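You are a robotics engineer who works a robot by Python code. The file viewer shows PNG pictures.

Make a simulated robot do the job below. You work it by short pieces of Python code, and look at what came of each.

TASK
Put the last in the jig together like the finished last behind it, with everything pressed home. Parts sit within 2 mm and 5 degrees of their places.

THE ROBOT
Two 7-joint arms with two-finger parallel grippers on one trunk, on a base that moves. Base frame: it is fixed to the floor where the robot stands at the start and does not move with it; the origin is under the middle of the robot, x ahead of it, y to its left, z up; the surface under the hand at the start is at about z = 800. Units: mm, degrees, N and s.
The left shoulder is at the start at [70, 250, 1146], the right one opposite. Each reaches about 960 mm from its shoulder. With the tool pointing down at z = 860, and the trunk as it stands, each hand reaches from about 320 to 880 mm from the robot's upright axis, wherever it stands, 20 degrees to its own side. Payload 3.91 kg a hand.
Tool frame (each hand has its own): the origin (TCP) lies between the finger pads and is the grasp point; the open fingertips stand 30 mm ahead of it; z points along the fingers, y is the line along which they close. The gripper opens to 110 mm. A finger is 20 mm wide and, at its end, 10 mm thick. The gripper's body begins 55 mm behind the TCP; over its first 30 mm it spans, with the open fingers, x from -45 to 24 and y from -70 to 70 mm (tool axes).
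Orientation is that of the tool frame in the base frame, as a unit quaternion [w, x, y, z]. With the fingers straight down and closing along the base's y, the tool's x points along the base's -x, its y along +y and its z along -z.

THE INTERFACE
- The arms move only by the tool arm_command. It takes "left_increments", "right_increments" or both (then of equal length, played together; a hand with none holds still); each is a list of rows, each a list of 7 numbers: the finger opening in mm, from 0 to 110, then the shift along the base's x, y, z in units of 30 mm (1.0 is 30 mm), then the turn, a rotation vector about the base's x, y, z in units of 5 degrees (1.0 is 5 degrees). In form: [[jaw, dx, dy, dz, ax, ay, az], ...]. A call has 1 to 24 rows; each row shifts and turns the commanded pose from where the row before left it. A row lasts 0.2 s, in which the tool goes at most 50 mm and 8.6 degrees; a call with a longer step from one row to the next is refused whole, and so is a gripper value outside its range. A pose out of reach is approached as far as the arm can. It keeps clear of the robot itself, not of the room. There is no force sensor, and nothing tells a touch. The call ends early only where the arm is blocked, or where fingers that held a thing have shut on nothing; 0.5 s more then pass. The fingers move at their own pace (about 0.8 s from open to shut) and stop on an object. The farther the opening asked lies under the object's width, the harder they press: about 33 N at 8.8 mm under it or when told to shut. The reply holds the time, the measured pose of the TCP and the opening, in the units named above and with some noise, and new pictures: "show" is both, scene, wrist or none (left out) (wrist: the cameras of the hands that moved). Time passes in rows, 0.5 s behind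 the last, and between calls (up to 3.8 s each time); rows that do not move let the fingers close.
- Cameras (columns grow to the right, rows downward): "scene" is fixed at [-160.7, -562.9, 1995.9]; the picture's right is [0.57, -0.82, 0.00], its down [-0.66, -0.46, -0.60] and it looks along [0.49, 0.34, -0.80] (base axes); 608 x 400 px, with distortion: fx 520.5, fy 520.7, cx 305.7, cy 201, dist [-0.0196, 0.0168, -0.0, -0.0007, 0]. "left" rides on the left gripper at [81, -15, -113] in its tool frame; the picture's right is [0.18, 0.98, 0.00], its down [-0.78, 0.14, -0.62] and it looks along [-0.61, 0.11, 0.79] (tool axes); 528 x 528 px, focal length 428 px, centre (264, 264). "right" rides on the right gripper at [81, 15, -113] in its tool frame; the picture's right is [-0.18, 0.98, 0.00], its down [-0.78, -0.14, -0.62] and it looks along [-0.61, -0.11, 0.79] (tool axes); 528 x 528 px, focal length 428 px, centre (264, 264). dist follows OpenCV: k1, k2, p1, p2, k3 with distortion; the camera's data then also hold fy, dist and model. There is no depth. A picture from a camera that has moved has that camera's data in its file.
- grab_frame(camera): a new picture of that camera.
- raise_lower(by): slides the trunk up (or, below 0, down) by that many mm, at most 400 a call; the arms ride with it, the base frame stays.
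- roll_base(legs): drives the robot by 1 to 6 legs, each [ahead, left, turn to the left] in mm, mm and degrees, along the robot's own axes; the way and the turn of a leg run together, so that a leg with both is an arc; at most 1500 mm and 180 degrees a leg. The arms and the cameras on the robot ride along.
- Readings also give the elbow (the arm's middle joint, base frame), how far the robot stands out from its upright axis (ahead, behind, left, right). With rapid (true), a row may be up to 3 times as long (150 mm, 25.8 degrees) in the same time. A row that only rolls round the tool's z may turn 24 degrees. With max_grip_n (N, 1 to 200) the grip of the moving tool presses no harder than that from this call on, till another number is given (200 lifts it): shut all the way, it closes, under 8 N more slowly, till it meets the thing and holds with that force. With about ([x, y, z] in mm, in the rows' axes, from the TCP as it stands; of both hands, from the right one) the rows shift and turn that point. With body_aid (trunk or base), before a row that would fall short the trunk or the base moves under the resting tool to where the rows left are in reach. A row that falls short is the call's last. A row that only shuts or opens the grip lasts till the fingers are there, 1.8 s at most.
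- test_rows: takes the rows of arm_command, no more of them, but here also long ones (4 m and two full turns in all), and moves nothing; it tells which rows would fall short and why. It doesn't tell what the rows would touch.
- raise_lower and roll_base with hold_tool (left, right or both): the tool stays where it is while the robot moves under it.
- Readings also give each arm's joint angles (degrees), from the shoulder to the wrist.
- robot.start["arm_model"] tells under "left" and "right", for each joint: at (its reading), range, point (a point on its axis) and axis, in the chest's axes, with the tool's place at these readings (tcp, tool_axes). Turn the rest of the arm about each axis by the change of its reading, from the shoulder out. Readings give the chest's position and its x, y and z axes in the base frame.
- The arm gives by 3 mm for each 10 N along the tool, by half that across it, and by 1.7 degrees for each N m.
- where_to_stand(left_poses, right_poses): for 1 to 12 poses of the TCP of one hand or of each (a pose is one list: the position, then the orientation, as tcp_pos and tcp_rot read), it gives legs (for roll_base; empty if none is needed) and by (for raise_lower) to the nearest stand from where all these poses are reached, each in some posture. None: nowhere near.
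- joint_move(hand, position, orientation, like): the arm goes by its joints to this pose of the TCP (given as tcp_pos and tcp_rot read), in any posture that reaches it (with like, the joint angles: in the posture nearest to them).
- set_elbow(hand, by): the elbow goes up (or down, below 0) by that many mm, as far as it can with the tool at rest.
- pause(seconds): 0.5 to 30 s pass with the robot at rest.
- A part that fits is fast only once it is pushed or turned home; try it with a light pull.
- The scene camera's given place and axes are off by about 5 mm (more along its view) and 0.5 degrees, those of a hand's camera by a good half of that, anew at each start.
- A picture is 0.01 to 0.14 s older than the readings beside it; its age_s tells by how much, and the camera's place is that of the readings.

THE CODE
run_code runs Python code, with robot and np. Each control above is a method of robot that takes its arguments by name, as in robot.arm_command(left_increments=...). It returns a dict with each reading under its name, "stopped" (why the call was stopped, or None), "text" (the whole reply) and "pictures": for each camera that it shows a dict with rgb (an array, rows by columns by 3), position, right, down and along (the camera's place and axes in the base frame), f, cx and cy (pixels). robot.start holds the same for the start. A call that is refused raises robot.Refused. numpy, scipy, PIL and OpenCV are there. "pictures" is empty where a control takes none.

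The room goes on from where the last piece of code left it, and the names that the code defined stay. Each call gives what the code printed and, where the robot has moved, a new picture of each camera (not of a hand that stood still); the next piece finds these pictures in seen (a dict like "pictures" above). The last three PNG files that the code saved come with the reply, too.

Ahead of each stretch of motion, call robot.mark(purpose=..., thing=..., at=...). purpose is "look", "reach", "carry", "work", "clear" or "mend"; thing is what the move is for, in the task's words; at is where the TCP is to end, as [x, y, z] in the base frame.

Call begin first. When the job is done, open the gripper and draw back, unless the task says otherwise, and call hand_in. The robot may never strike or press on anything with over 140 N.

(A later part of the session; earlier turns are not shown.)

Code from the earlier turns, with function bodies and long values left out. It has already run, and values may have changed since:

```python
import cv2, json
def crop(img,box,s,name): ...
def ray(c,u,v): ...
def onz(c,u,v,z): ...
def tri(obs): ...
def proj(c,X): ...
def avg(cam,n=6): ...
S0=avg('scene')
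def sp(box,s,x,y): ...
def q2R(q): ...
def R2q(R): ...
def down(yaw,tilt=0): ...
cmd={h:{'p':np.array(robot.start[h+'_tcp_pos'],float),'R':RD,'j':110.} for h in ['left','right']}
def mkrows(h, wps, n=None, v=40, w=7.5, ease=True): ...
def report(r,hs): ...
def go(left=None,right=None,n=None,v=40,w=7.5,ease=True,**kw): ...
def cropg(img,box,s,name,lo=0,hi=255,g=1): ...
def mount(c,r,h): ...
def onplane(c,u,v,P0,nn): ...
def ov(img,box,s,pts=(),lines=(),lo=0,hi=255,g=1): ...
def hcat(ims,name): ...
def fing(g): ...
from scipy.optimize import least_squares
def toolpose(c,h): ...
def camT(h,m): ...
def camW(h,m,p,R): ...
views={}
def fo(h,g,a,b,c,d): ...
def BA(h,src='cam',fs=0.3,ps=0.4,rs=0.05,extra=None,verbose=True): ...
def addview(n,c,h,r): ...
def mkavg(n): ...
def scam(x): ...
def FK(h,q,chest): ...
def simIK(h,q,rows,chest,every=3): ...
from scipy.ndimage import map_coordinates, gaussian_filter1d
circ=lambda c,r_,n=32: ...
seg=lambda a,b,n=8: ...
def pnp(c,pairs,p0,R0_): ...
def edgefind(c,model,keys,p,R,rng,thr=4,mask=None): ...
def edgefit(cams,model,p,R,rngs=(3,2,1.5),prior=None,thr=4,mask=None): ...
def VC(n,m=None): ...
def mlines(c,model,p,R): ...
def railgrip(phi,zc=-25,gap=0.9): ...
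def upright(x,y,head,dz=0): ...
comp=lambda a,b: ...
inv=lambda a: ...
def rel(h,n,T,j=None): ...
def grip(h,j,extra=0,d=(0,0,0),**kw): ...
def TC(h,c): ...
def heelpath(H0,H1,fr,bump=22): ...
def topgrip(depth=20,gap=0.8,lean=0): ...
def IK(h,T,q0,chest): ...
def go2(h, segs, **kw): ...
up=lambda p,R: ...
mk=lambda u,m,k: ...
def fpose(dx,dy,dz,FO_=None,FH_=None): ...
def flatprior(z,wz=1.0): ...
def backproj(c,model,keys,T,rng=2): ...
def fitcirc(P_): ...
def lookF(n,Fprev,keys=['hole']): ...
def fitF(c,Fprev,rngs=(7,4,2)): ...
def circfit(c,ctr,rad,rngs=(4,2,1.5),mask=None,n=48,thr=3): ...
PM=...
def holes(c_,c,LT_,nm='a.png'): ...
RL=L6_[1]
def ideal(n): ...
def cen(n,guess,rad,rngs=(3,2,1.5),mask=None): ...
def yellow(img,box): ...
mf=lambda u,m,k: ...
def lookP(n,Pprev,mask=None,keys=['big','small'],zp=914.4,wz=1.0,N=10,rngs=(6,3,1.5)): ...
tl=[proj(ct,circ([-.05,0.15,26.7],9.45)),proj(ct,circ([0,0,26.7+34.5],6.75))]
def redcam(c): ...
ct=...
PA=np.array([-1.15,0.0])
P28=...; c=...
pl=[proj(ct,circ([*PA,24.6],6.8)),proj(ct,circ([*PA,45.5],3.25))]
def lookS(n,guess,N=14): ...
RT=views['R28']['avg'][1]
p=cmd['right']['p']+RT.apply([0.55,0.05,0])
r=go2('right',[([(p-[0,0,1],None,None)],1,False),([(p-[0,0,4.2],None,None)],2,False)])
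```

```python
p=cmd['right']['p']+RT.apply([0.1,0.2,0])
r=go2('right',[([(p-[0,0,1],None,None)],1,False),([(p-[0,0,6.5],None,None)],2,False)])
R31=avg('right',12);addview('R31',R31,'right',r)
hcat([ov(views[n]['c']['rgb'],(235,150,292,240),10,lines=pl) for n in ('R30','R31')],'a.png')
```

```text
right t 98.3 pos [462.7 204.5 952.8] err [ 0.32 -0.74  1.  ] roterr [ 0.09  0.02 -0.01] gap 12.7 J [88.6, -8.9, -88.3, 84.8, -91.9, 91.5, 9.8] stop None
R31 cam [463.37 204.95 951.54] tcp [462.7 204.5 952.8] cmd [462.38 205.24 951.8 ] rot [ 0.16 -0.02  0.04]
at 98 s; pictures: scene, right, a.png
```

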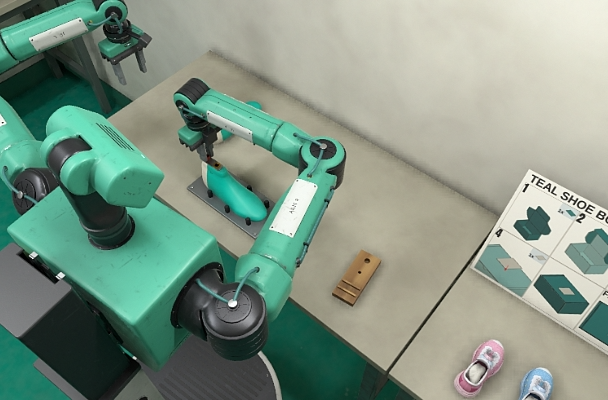

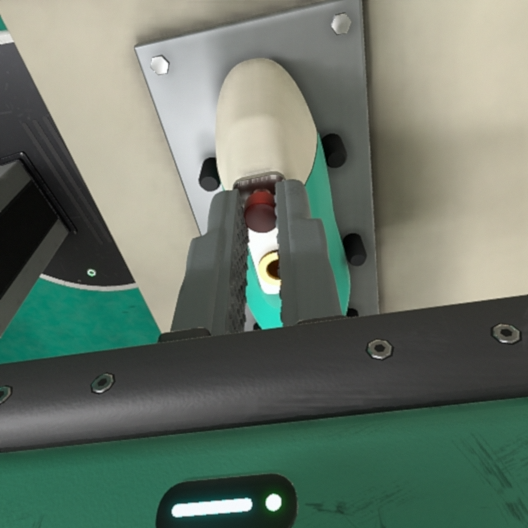

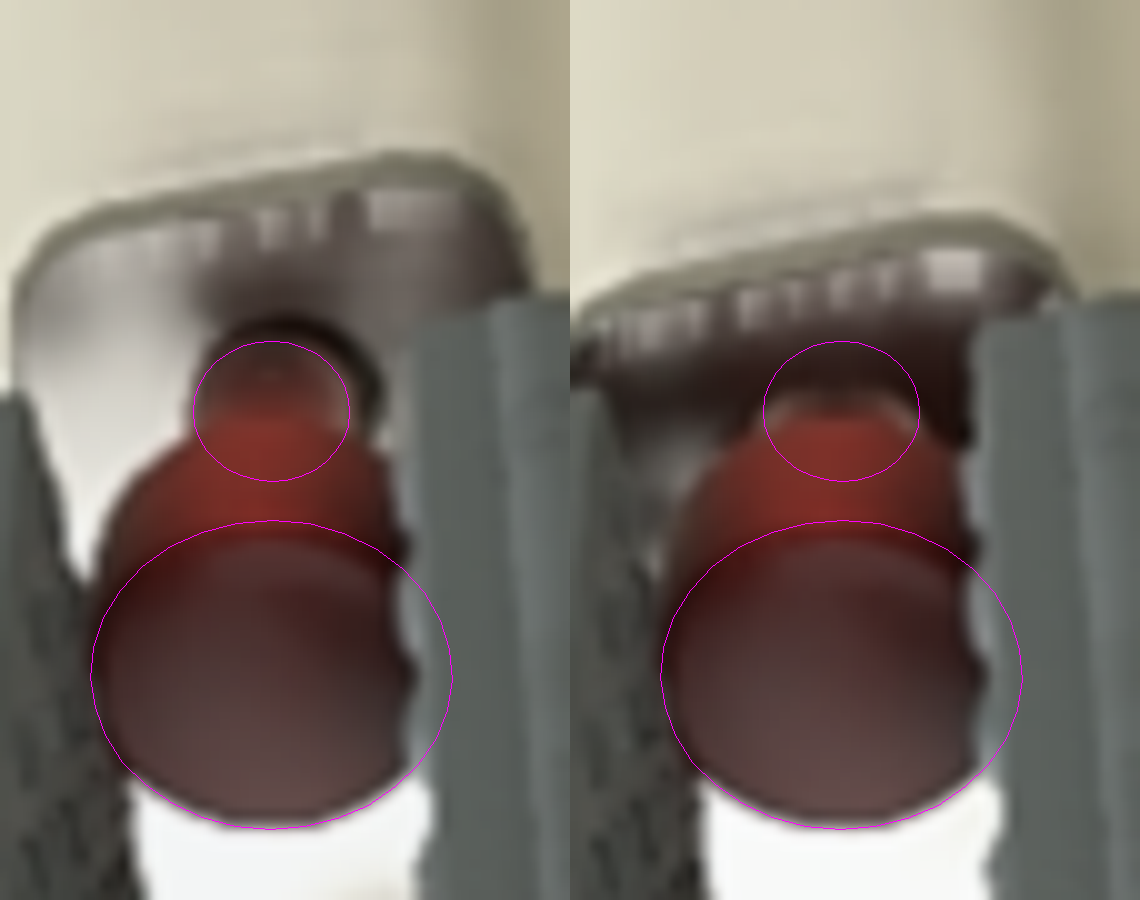

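```python
robot.mark(purpose='work',thing='red pin',at=[463,205,946.6])
p=cmd['right']['p'].copy()
r=go(right=[([p[0],p[1],937.5],None,None)],n=5,ease=False)
R32=avg('right',12);addview('R32',R32,'right',r)
hcat([ov(views[n]['c']['rgb'],(230,155,297,300),7,lines=pl[:1]) for n in ('R31','R32')],'a.png')
```

```text
right t 99.6 pos [464.  206.6 945.3] err [1.62 1.36 7.8 ] roterr [ 0.25 -0.15 -0.01] gap 12.7 J [88.0, -9.1, -89.0, 84.3, -92.5, 90.9, 9.6] stop None
R32 cam [462.24 204.82 945.07] tcp [464.  206.6 945.3] cmd [462.38 205.24 937.5 ] rot [ 0.21 -0.15 -0.02]
at 100 s; pictures: scene, right, a.png
```

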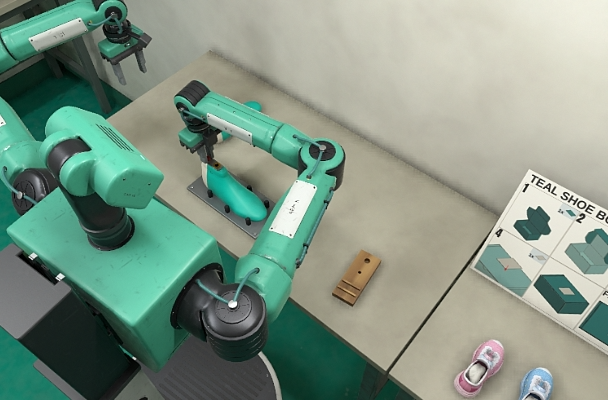

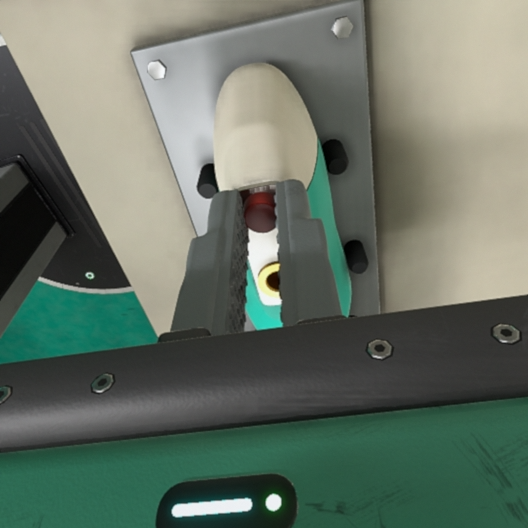

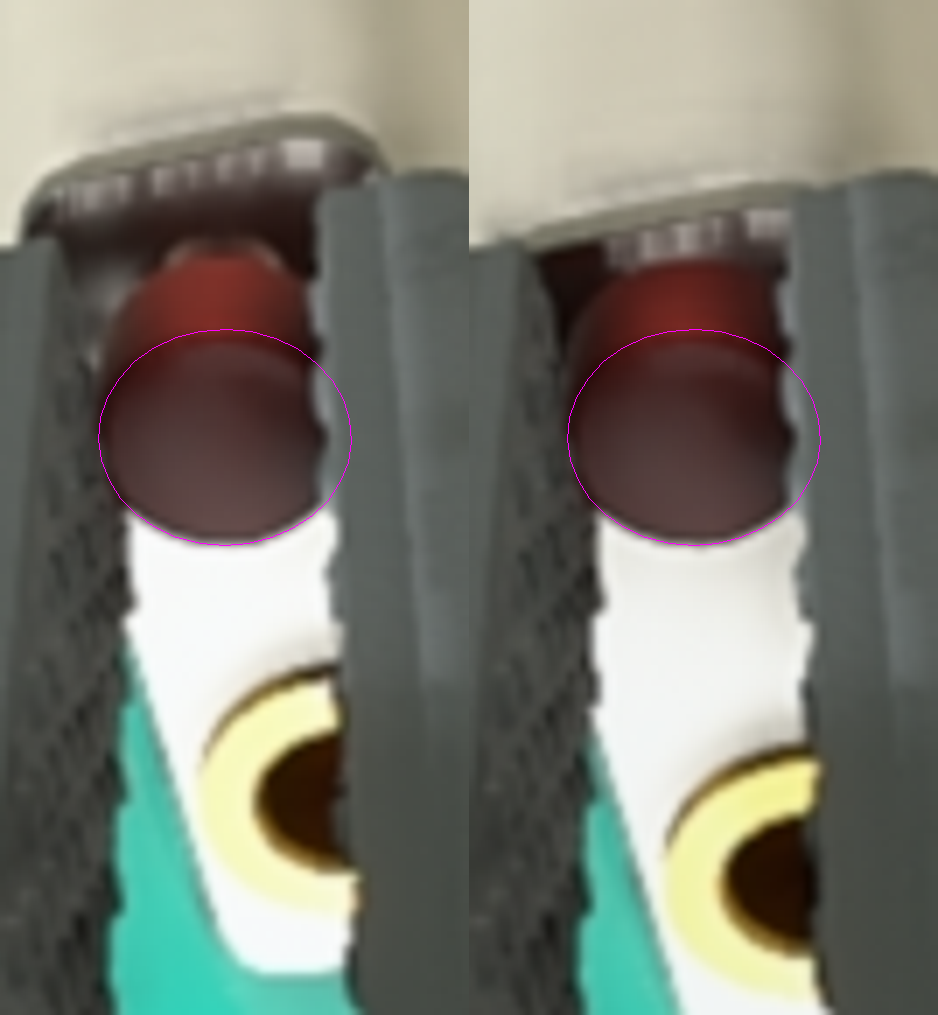

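```python
r=go(right=[([p[0],p[1],944.6],None,None)],n=2)
r=go2('right',[([(None,None,0)],1,False),([([p[0],p[1],948.6],None,None)],2,False)],max_grip_n=3)
R33=avg('right',12);addview('R33',R33,'right',r)
for cc in (R32,R33): print(circfit(TC('right',cc),[-1.1 if cc is R32 else 0,0,24.6],6.8,rngs=(4,2,1.5),mask=lambda u,m,k:m[0]<-4.5))
hcat([ov(views[n]['c']['rgb'],(230,155,297,300),7,lines=pl[:1]) for n in ('R32','R33')],'a.png')
```

```text
right t 100.3 pos [464.3 207.1 945.5] err [1.92 1.86 0.9 ] roterr [ 0.09  0.02 -0.01] gap 12.7 J [88.1, -9.1, -88.9, 84.3, -92.3, 91.1, 9.6] stop None
right t 101.4 pos [463.8 205.9 947.4] err [ 1.42  0.66 -1.2 ] roterr [ 0.02  0.11 -0.08] gap 13.4 J [88.3, -9.0, -88.6, 84.4, -92.0, 91.3, 9.6] stop None
R33 cam [464.41 204.65 948.5 ] tcp [463.8 205.9 947.4] cmd [462.38 205.24 948.6 ] rot [-0.03  0.18 -0.01]
(array([-1.36, -0.07, 24.6 ]), 6.62, 12, 0.04)
(array([-1.31, -0.07, 24.6 ]), 6.6, 12, 0.04)
at 101 s; pictures: scene, right, a.png
```

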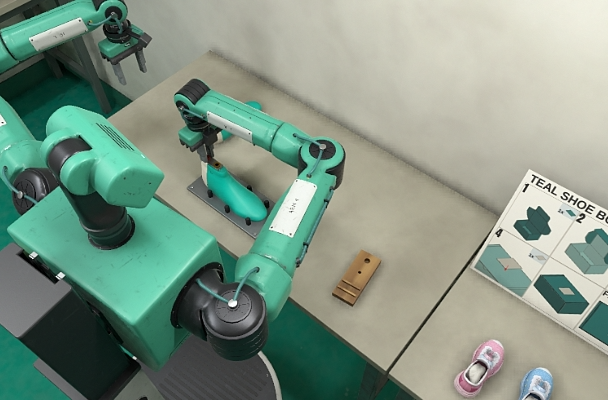

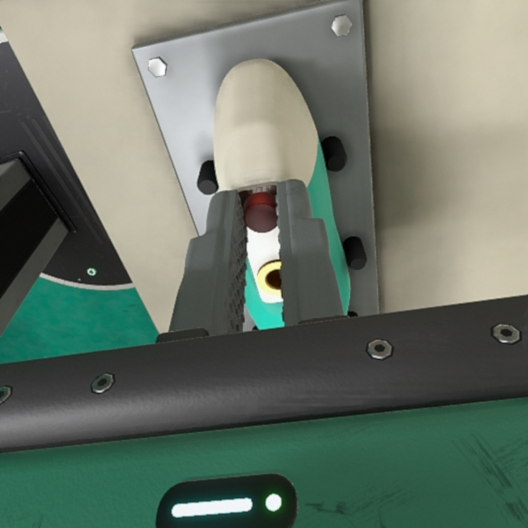

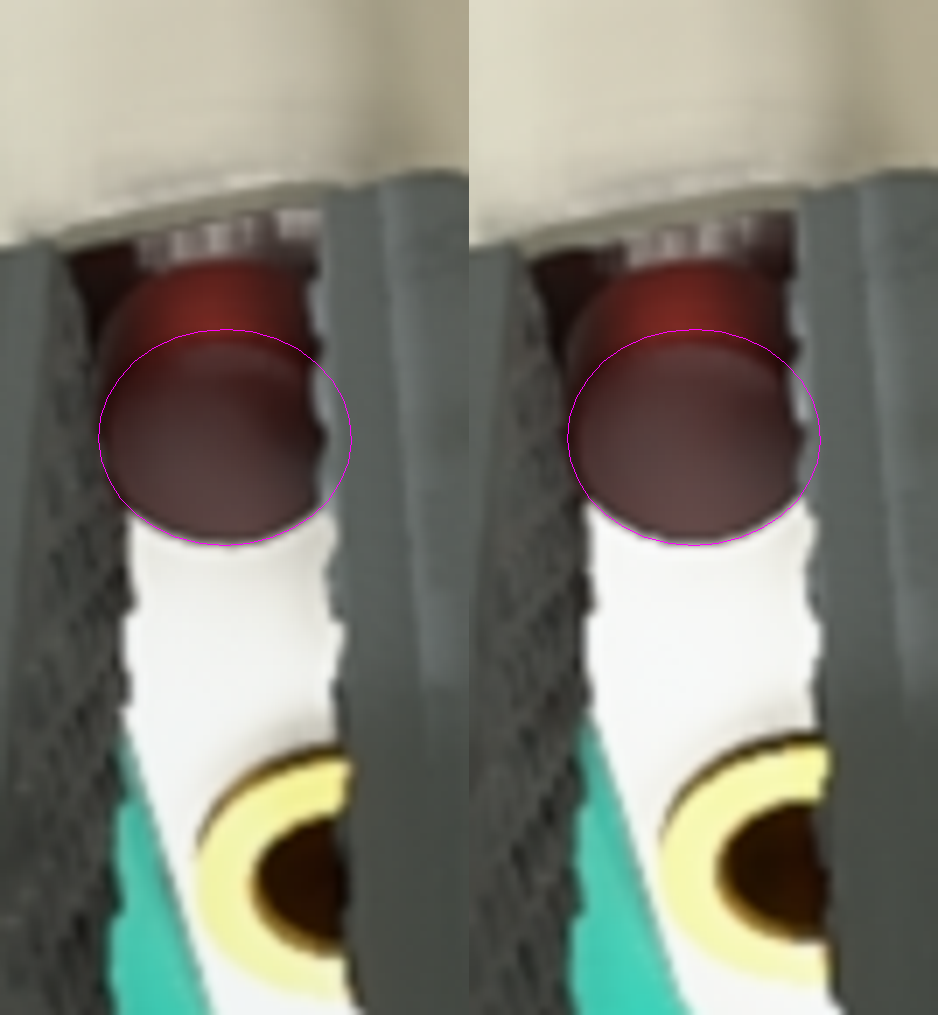

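```python
r=go2('right',[([([p[0],p[1],943.6],None,None)],3,False)])
R34=avg('right',12);addview('R34',R34,'right',r)
robot.mark(purpose='clear',thing='red pin',at=[480,-150,1080])
r=go2('right',[([(None,None,30)],1,False),([([p[0],p[1]-1,965],None,36),([462,178,985],None,50)],3,True)],max_grip_n=200)
R35=avg('right',12);addview('R35',R35,'right',r)
hcat([ov(views[n]['c']['rgb'],(130,0,380,340),2) for n in ('R32','R33','R34')],'a.png')
ov(R35['rgb'],(190,40,330,230),6).save('b.png')
```

```text
right t 102.3 pos [463.1 207.7 946. ] err [0.72 2.46 2.4 ] roterr [-0.07  0.03 -0.08] gap 13.5 J [88.1, -9.2, -88.9, 84.1, -92.2, 91.1, 9.5] stop None
R34 cam [462.64 205.38 945.17] tcp [463.1 207.7 946. ] cmd [462.38 205.24 943.6 ] rot [-0.09  0.07 -0.1 ]
right t 104.0 pos [461.2 176.9 984.8] err [-0.8 -1.1 -0.2] roterr [ 0.01 -0.05 -0.08] gap 50.6 J [91.0, -5.1, -86.0, 89.4, -89.4, 93.8, 10.7] stop None
R35 cam [461.4  176.47 984.42] tcp [461.2 176.9 984.8] cmd [462. 178. 985.] rot [-0.04  0.02 -0.02]
at 104 s; pictures: scene, right, a.png, b.png
```

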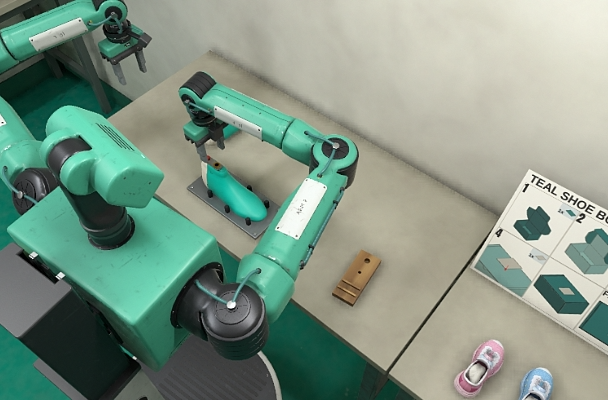

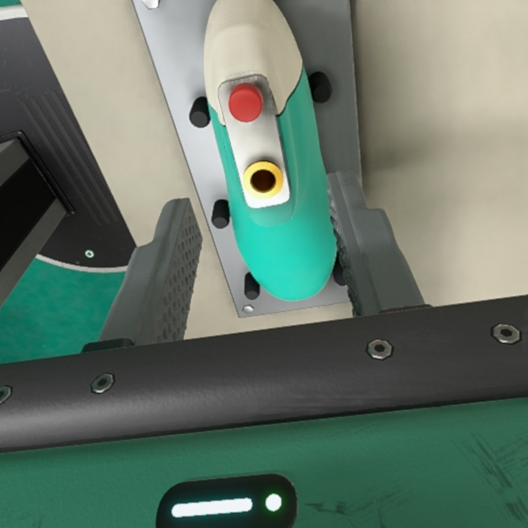

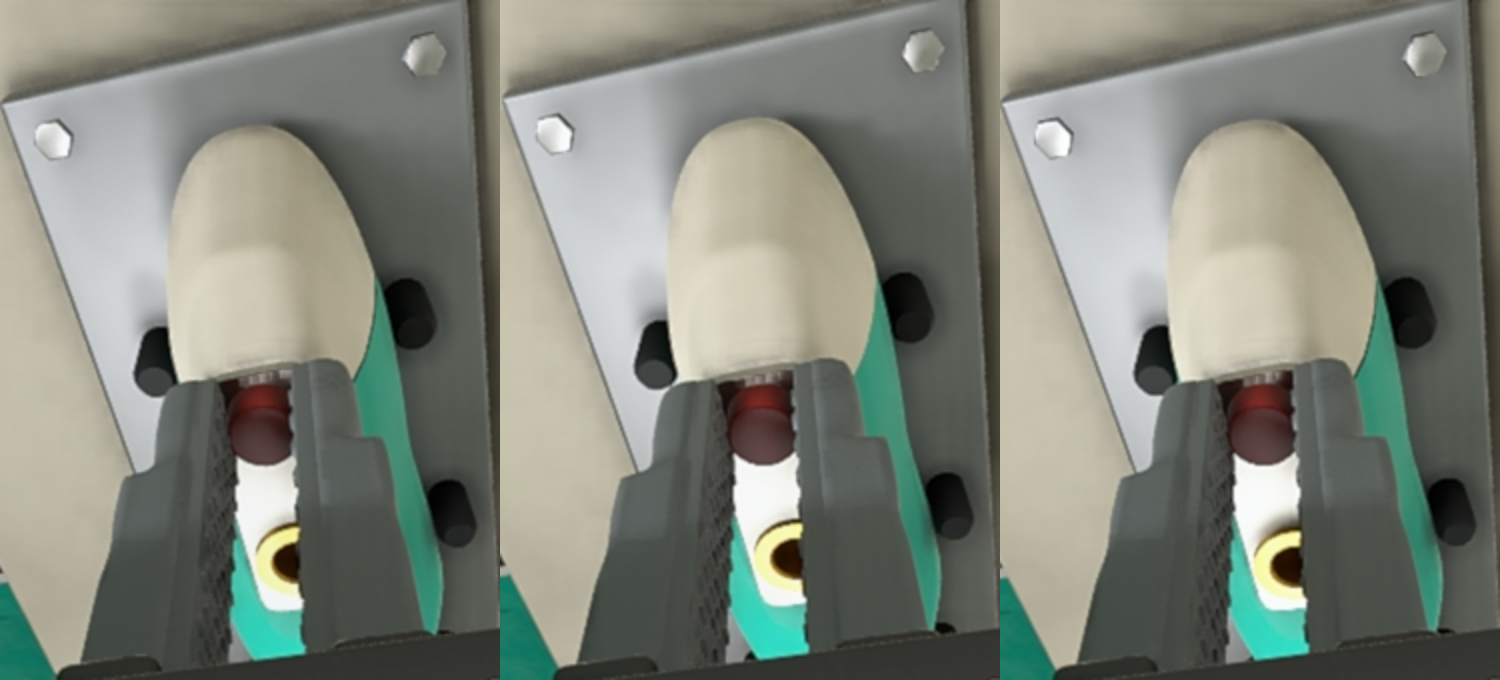

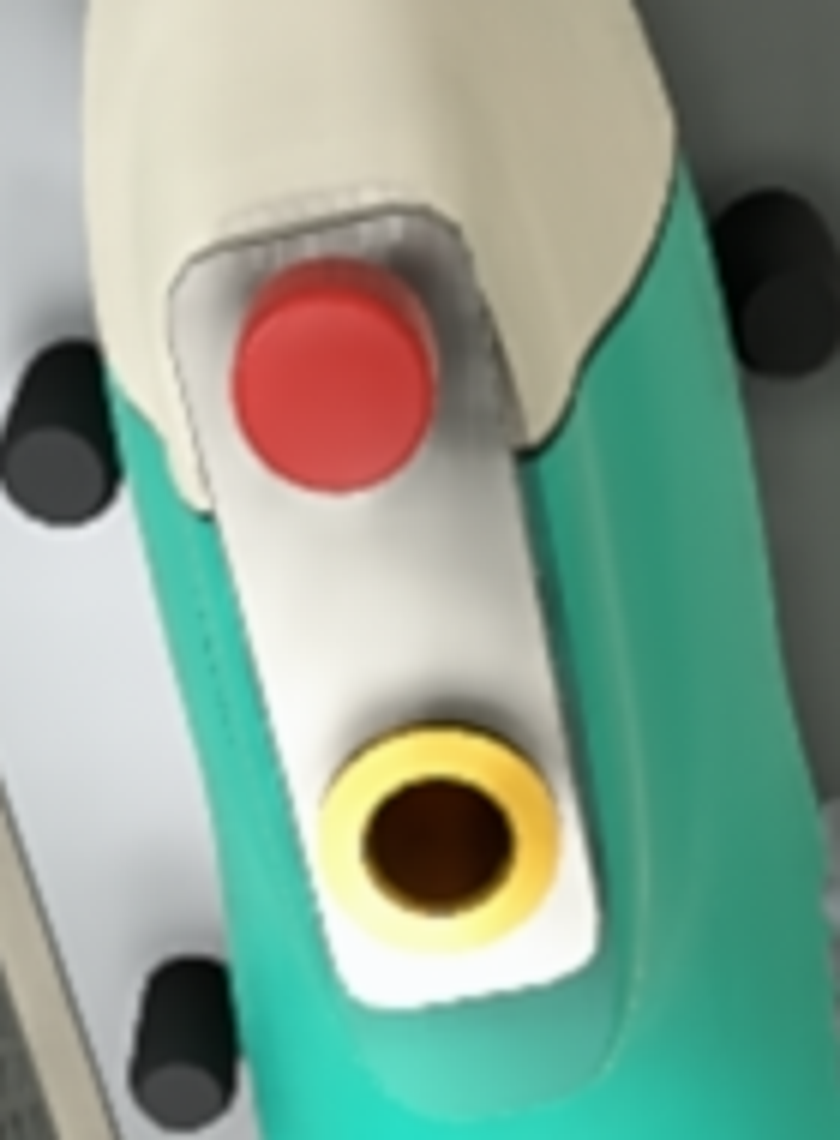

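```python
hcat([ov(views[n]['c']['rgb'],(240,250,290,330),9,lines=[[(240,y),(290,y)] for y in (262,290,304)]) for n in ('R32','R33','R34')],'a.png')
hcat([ov(views[n]['c']['rgb'],(290,120,370,330),5) for n in ('R32','R33','R34')],'b.png')
def shift(a,b,box):
    A_=cv2.cvtColor(views[a]['c']['rgb'],cv2.COLOR_RGB2GRAY).astype(float);B_=cv2.cvtColor(views[b]['c']['rgb'],cv2.COLOR_RGB2GRAY).astype(float)
    yy,xx=np.mgrid[box[1]:box[3],box[0]:box[2]];t=A_[yy,xx].ravel()
    best=min((least_squares(lambda x:map_coordinates(B_,[yy+x[1],xx+x[0]],order=3).ravel()*x[2]+x[3]-t,[0.1,y0,1,0]) for y0 in(-2,2)),key=lambda s:s.cost);return best.x[:2].round(2)
for nm,box in [('bolt',(143,56,170,84)),('pegR',(325,135,352,180)),('pegR2',(350,235,372,278)),('thimble',(260,270,277,292)),('plate end',(258,298,276,310)),('heel back',(230,55,280,75)),('fore top end',(258,312,278,326)),('fore side',(340,285,356,312))]:
    print(nm,shift('R32','R33',box),shift('R32','R34',box))
c=VC('R35')
P35=edgefit([(c,['sL','sR','eS','eB'])],PM,np.array([459.4,170,914.2]),RL,rngs=(4,2,1.5),prior=flatprior(914.2,3));print(P35[0],P35[1].as_euler('ZYX',degrees=True))
ov(c['rgb'],(205,60,305,220),7,lines=mlines(c,PM,*P35)[2:]+[proj(c,circ(P35[0]+[0,0,2.5],9.45)),proj(c,circ(P35[0]+P35[1].apply([-35.9,0,7.5]),6.8))]).save('c.png')
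```

```text
bolt [ 0.51 -2.72] [ 0.12 -0.67]
pegR [-1.02 -3.08] [-0.03 -0.43]
pegR2 [-1.34 -3.66] [-0.25 -0.78]
thimble [-0.5  -2.02] [-0.81  2.02]
plate end [-0.26 -2.4 ] [-0.57 -0.3 ]
heel back [ 0.14 -4.09] [ 0.33 -2.78]
fore top end [-0.64 -5.88] [1.3  0.33]
fore side [-0.75 -6.38] [ 0.11 -2.69]
edges 52 rms 0.32 sd [0.05 0.08 0.15 0.04 0.04 0.16]
[460.03 169.94 914.12] [-95.1    0.01   0.  ]
at 104 s; pictures: a.png, b.png, c.png
```

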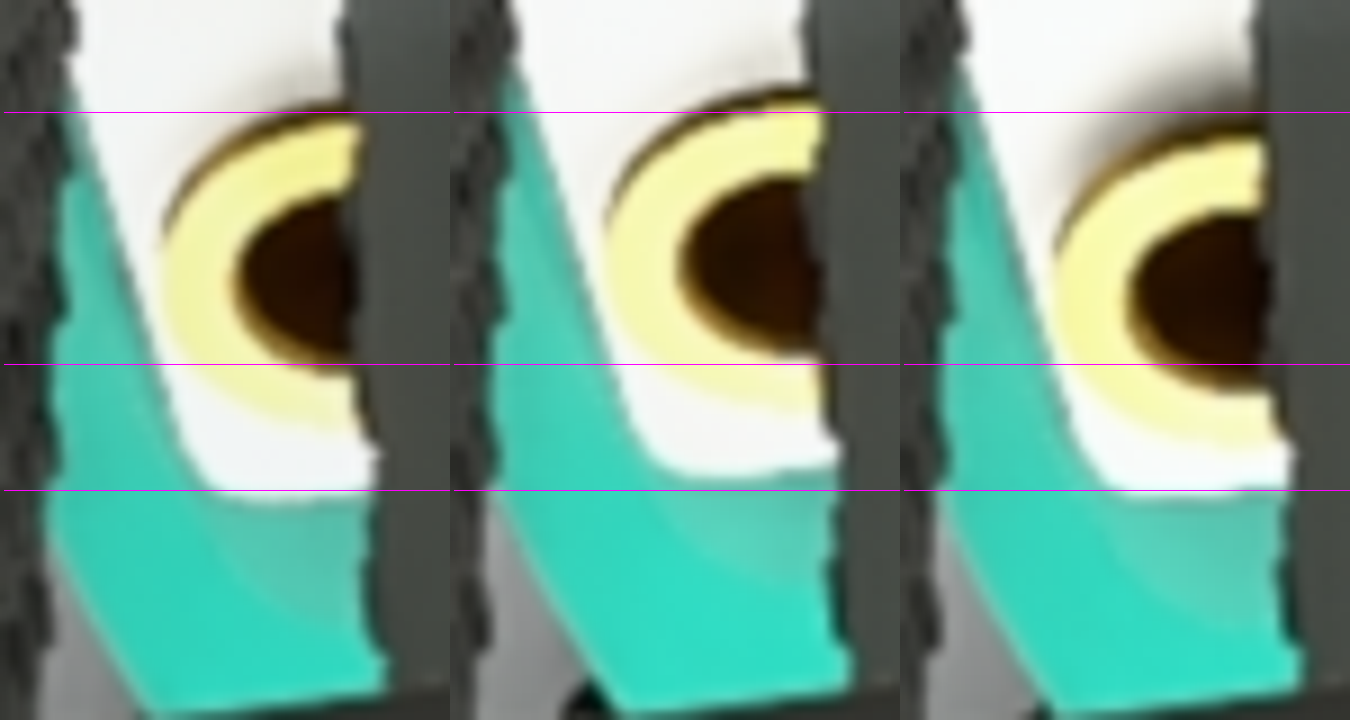

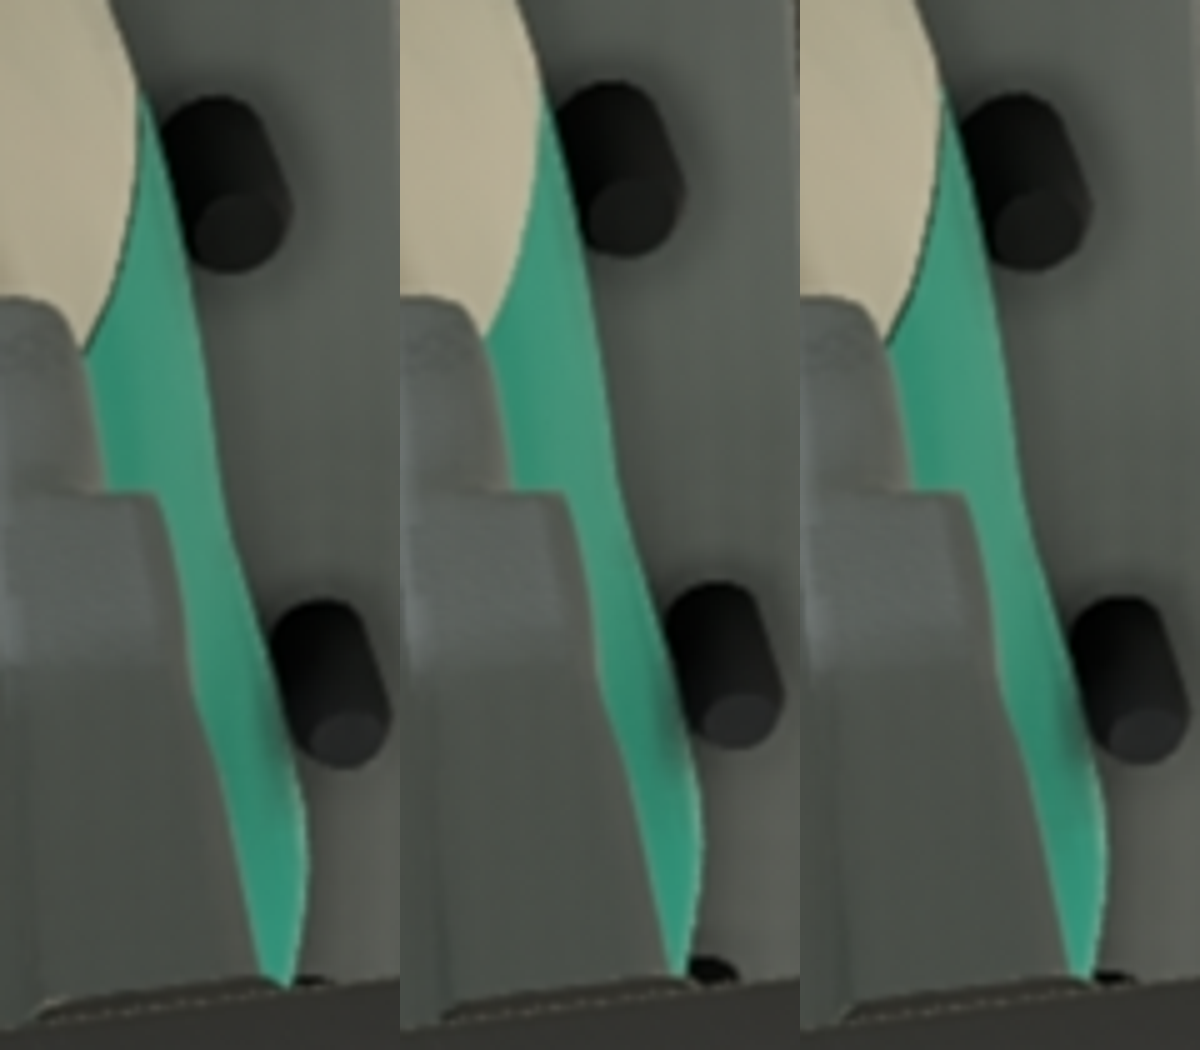

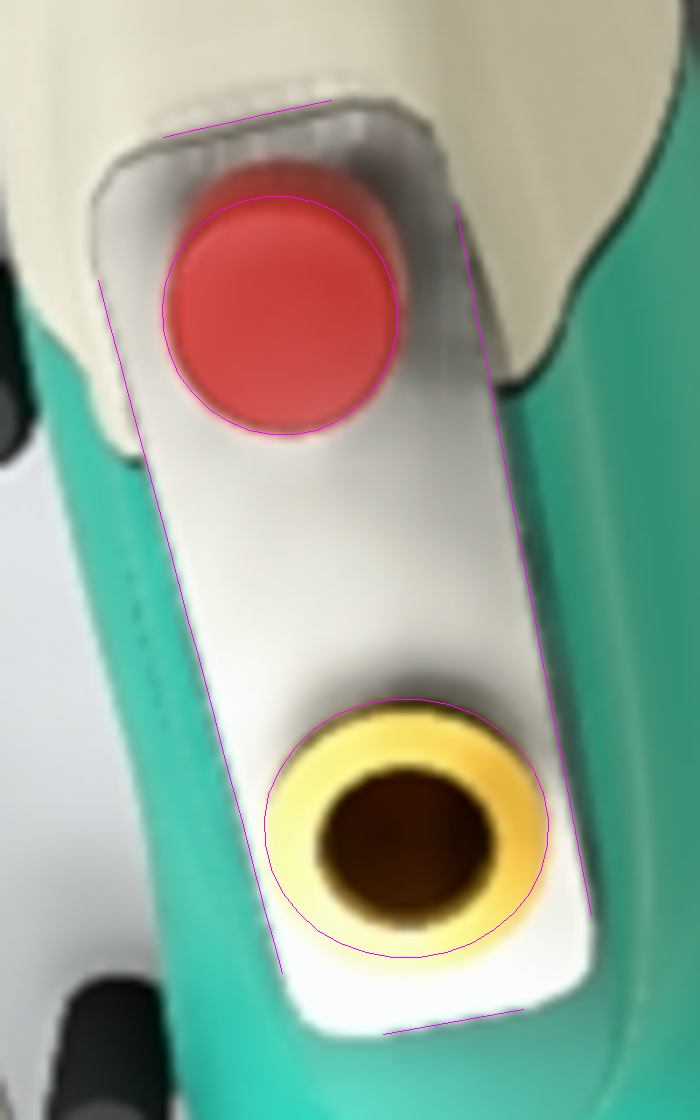

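```python
robot.mark(purpose='mend',thing='brass thimble',at=[460,170,946.5])
q_=np.array([459.8,170.5,0])
r=go2('right',[([(q_+[0,0,953],None,0)],4,True),([(q_+[0,0,947],None,None)],1,False),([(q_+[0,0,935.5],None,None)],4,False)])
R36=avg('right',12);addview('R36',R36,'right',r)
for nm,box in [('pegR',(322,75,348,115)),('pegR2',(345,192,370,230)),('pegL',(174,104,196,142)),('plate end',(205,80,262,92))]: print(nm,shift('R21','R36',box))
hcat([ov(views[n]['c']['rgb'],(190,60,320,230),5) for n in ('R21','R36')],'a.png')
```

```text
right t 105.9 pos [460.5 171.3 946.2] err [ 0.7  0.8 10.7] roterr [ 0.16 -0.22 -0.01] gap 0.0 J [88.2, -4.2, -89.0, 90.5, -92.3, 91.1, 10.9] stop None
R36 cam [460.55 171.15 946.28] tcp [460.5 171.3 946.2] cmd [459.8 170.5 935.5] rot [ 0.08 -0.22 -0.  ]
pegR [-1.17  2.01]
pegR2 [-1.27  1.3 ]
pegL [-0.75  1.55]
plate end [0.36 2.83]
at 106 s; pictures: scene, right, a.png
```

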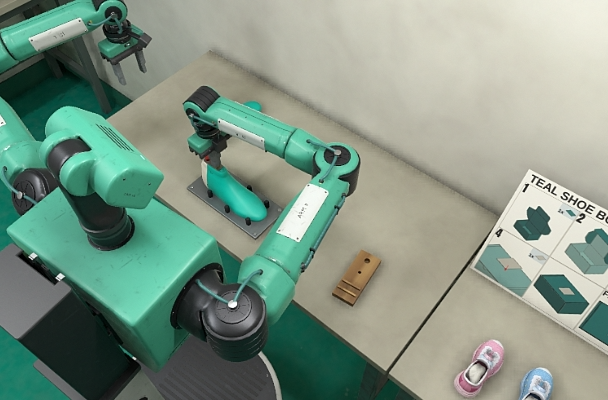

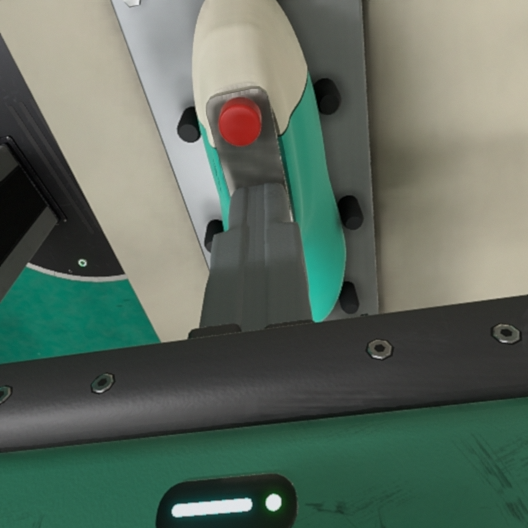

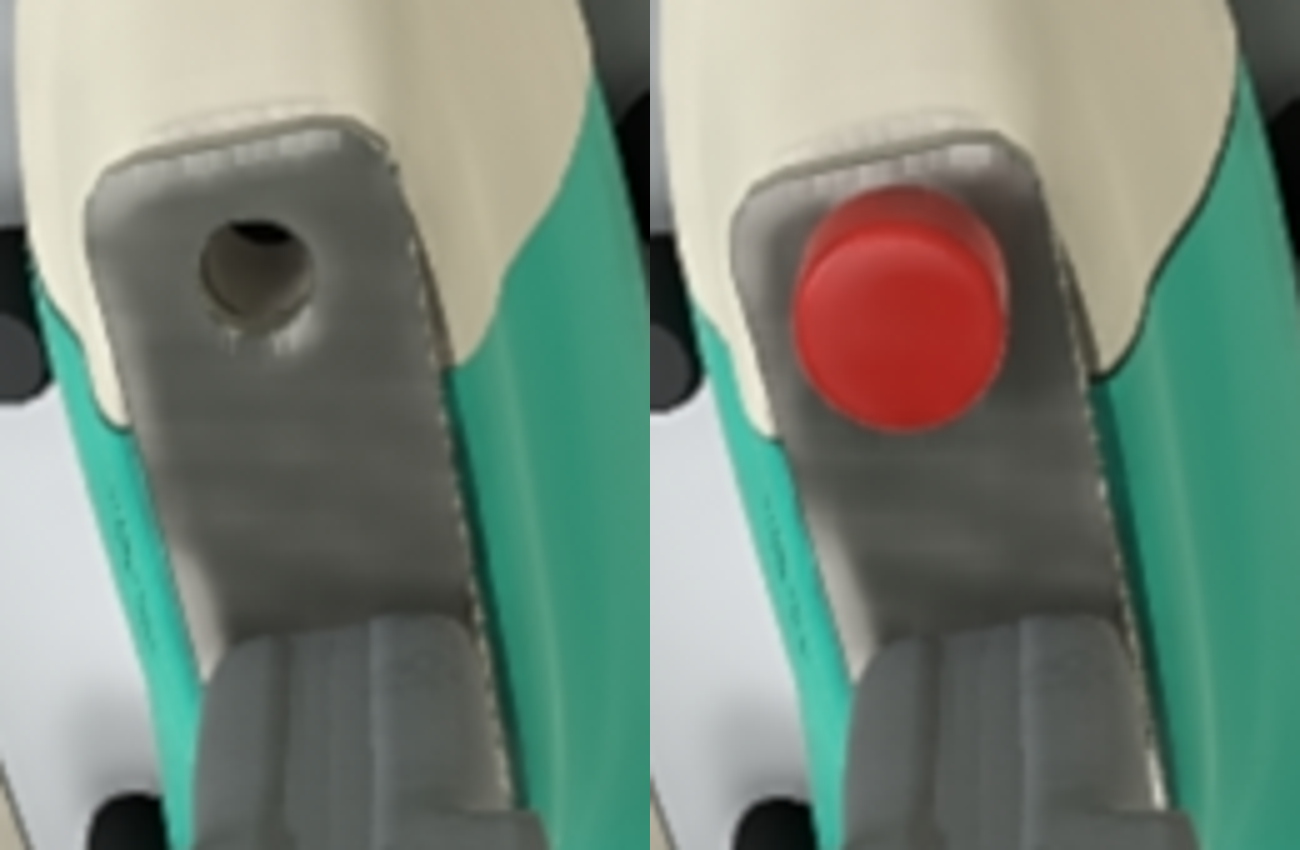

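```python
robot.mark(purpose='work',thing='brass thimble',at=[460,170,948])
r=go2('right',[([(q_+[0,-.3,949],None,None)],3,False),([(None,None,24)],1,False),([(q_+[0,-.3,944.2],None,None)],2,False),([(None,None,0)],1,False)],max_grip_n=3)
R37=avg('right',12);addview('R37',R37,'right',r)
if 17<r['right_finger_gap']<19.6:
    r=go(right=[(cmd['right']['p']+[0,0,3.5],None,None)],n=2)
    R38=avg('right',12);addview('R38',R38,'right',r)
    hcat([ov(views[n]['c']['rgb'],(205,75,300,260),5,lines=tl[:1]) for n in('R22','R37','R38')],'a.png')
```

```text
right t 108.1 pos [461.  170.8 944.3] err [1.2 0.6 0.1] roterr [-0.15  0.12 -0.08] gap 18.6 J [88.1, -4.1, -89.1, 90.7, -92.1, 91.1, 11.0] stop None
R37 cam [460.3  170.34 944.52] tcp [461.  170.8 944.3] cmd [459.8 170.2 944.2] rot [-0.13  0.05 -0.06]
right t 109.2 pos [460.3 171.8 946.9] err [ 0.5  1.6 -0.8] roterr [-0.23  0.04 -0.08] gap 12.1 J [88.3, -4.2, -88.9, 90.5, -91.9, 91.4, 10.9] stop stopped in row 2 (right hand): the held thing left the tool; the commanded pose is now the measured one
R38 cam [460.98 171.62 947.27] tcp [460.3 171.8 946.9] cmd [459.8 170.2 947.7] rot [-0.26  0.05 -0.02]
at 110 s; pictures: scene, a.png
```

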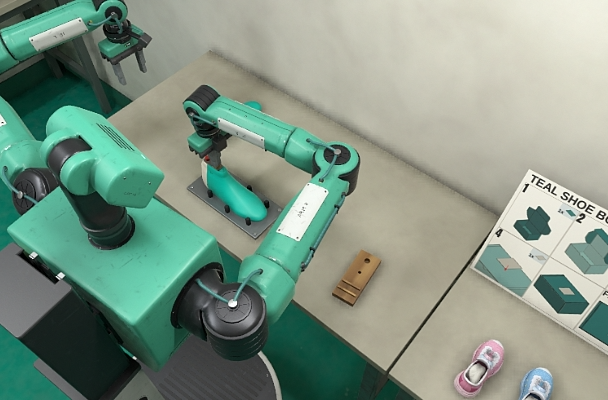

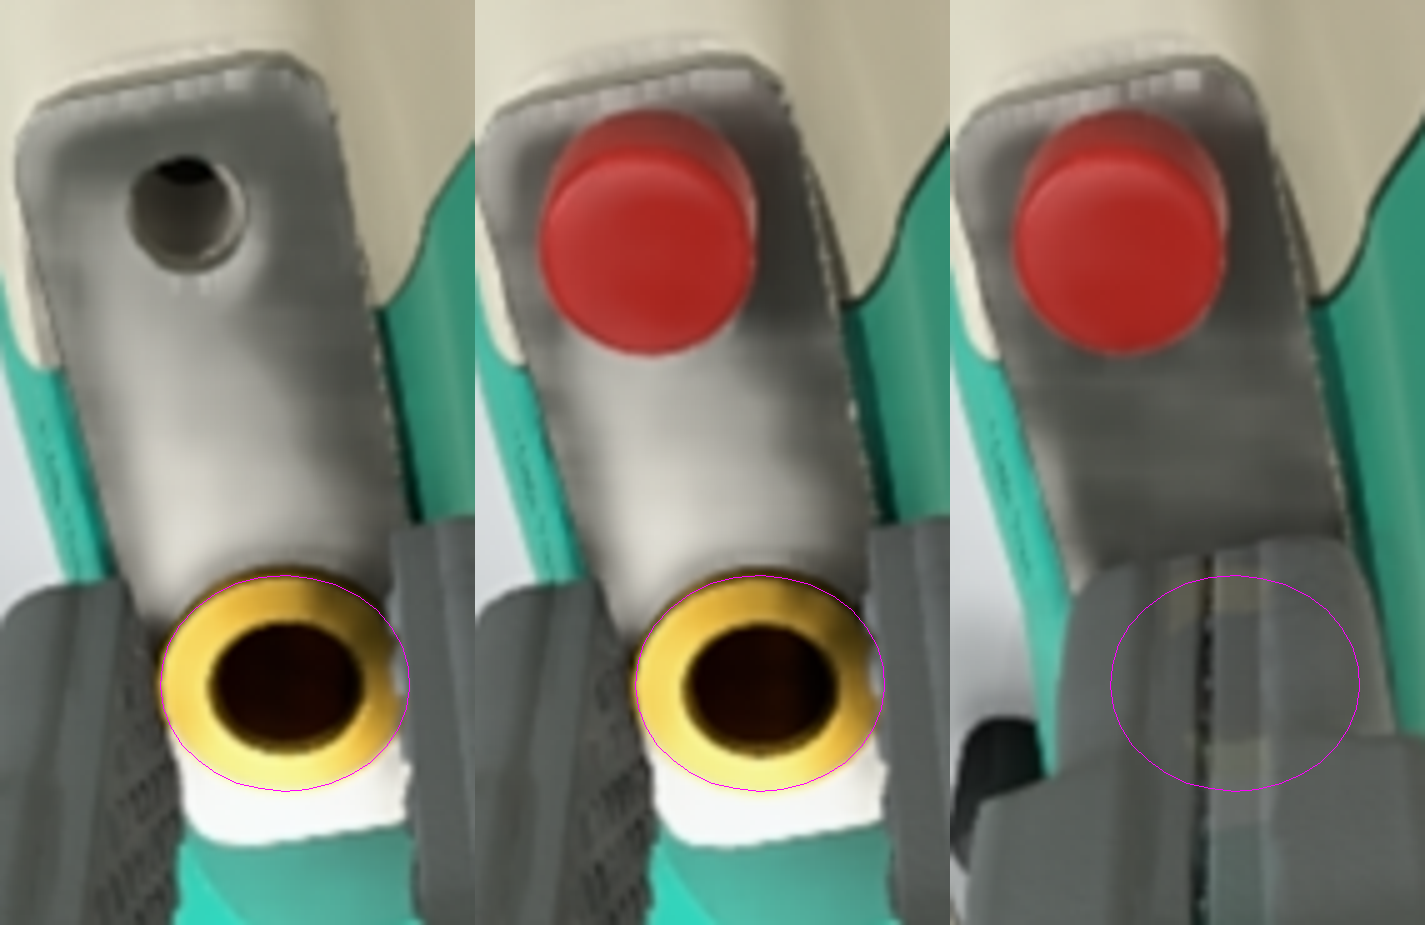

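```python
cmd['right']={'p':views['R38']['avg'][0].copy(),'R':views['R38']['avg'][1],'j':0}
robot.mark(purpose='clear',thing='last in the jig',at=[490,-200,1080])
r=go2('right',[([([461,174,985],down(-96.2),55)],3,True)],max_grip_n=200)
R39=avg('right',14);addview('R39',R39,'right',r);c=VC('R39')
P39=edgefit([(c,['sL','sR','eS','eB'])],PM,*P35,rngs=(4,2,1.5),prior=flatprior(914.2,3));print(P39[0],P39[1].as_euler('ZYX',degrees=True))
for n,P_ in [('R35',P35),('R39',P39)]:
    cc=VC(n);t=circfit(cc,P_[0]+[0,-.4,2.5],5.9,rngs=(3,2,1.5));q=circfit(redcam(cc),P_[0]+P_[1].apply([-35.9,0,7.5]),6.8,rngs=(2,1.5),mask=lambda u,m,k:m[1]<1)
    print(n,'thimble',P_[1].inv().apply(t[0]-P_[0]),t[1],'pin',P_[1].inv().apply(q[0]-P_[0]),q[1])
hcat([ov(VC(n)['rgb'],(205,55,305,215),6,lines=[proj(VC(n),circ(P_[0]+[0,0,2.5],9.45))]) for n,P_ in [('R35',P35),('R39',P39)]],'a.png')
```

```text
right t 110.6 pos [462.6 173.4 984.7] err [ 1.6 -0.6 -0.3] roterr [-0.17 -0.15 -0.04] gap 55.3 J [91.2, -4.7, -86.2, 89.9, -89.2, 93.7, 10.9] stop None
R39 cam [461.34 175.03 983.98] tcp [462.6 173.4 984.7] cmd [461. 174. 985.] rot [-0.14 -0.17  0.02]
edges 52 rms 0.35 sd [0.05 0.08 0.14 0.04 0.04 0.16]
[461.15 170.32 914.14] [-95.13   0.     0.  ]
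R35 thimble [ 1.23 -0.22  2.5 ] 5.93 pin [-35.86   0.26   7.5 ] 6.73
R39 thimble [ 0.65 -0.03  2.5 ] 5.88 pin [-35.91   0.17   7.5 ] 6.78
at 111 s; pictures: scene, right, a.png
```

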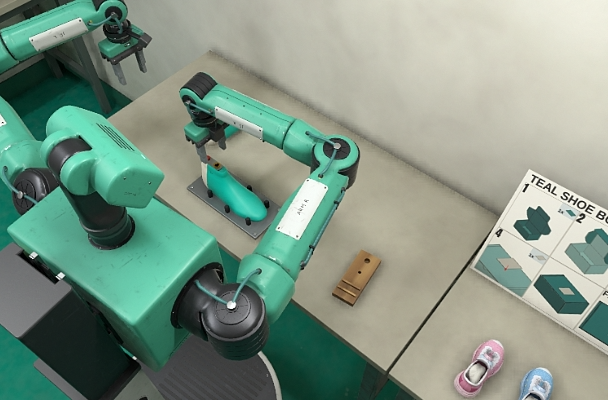

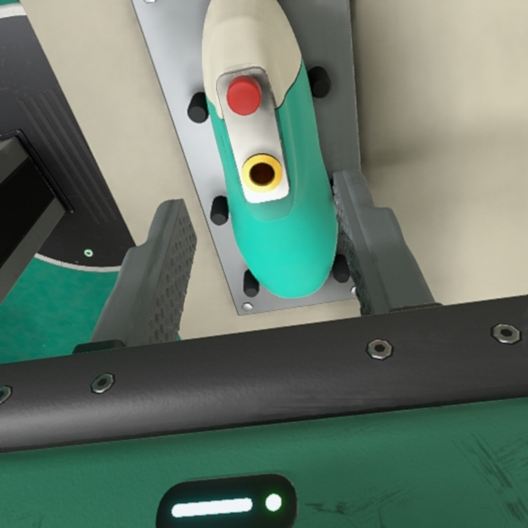

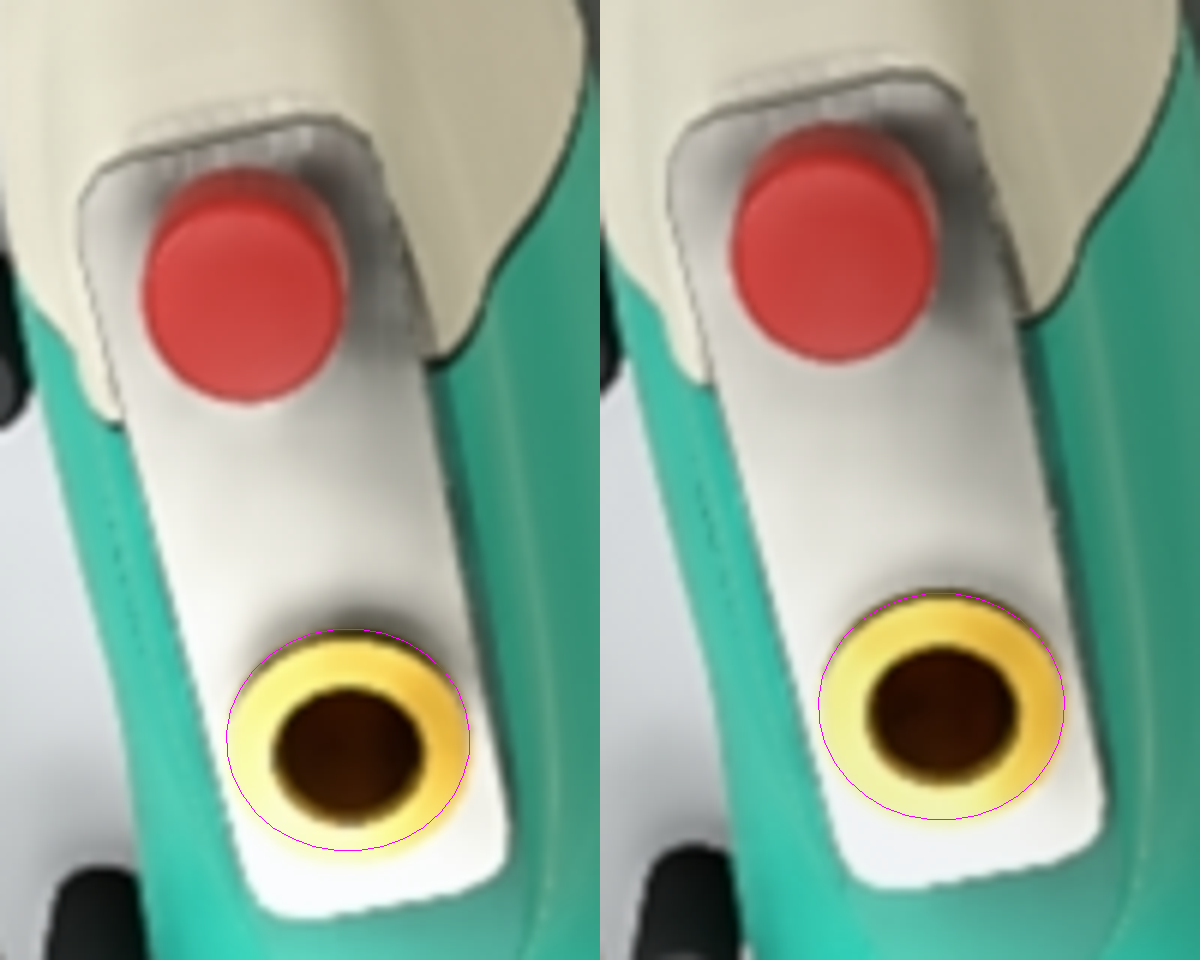

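```python
r=go2('right',[([([465,110,1030],None,80),([490,-200,1085],None,100)],11,True)])
S4=avg('scene',14)
hcat([ov(S0['rgb'],(180,90,295,245),6),ov(S4['rgb'],(180,90,295,245),6)],'a.png')
hcat([ov(S0['rgb'],(320,240,400,315),7),ov(S4['rgb'],(320,240,400,315),7)],'b.png')
```

```text
right t 113.3 pos [ 492.6 -201.8 1084.6] err [ 2.6 -1.8 -0.4] roterr [ 0.32 -0.02  0.2 ] gap 100.5 J [97.7, 47.9, -77.9, 116.2, -77.3, 103.2, -13.6] stop None
at 113 s; pictures: scene, right, a.png, b.png
```

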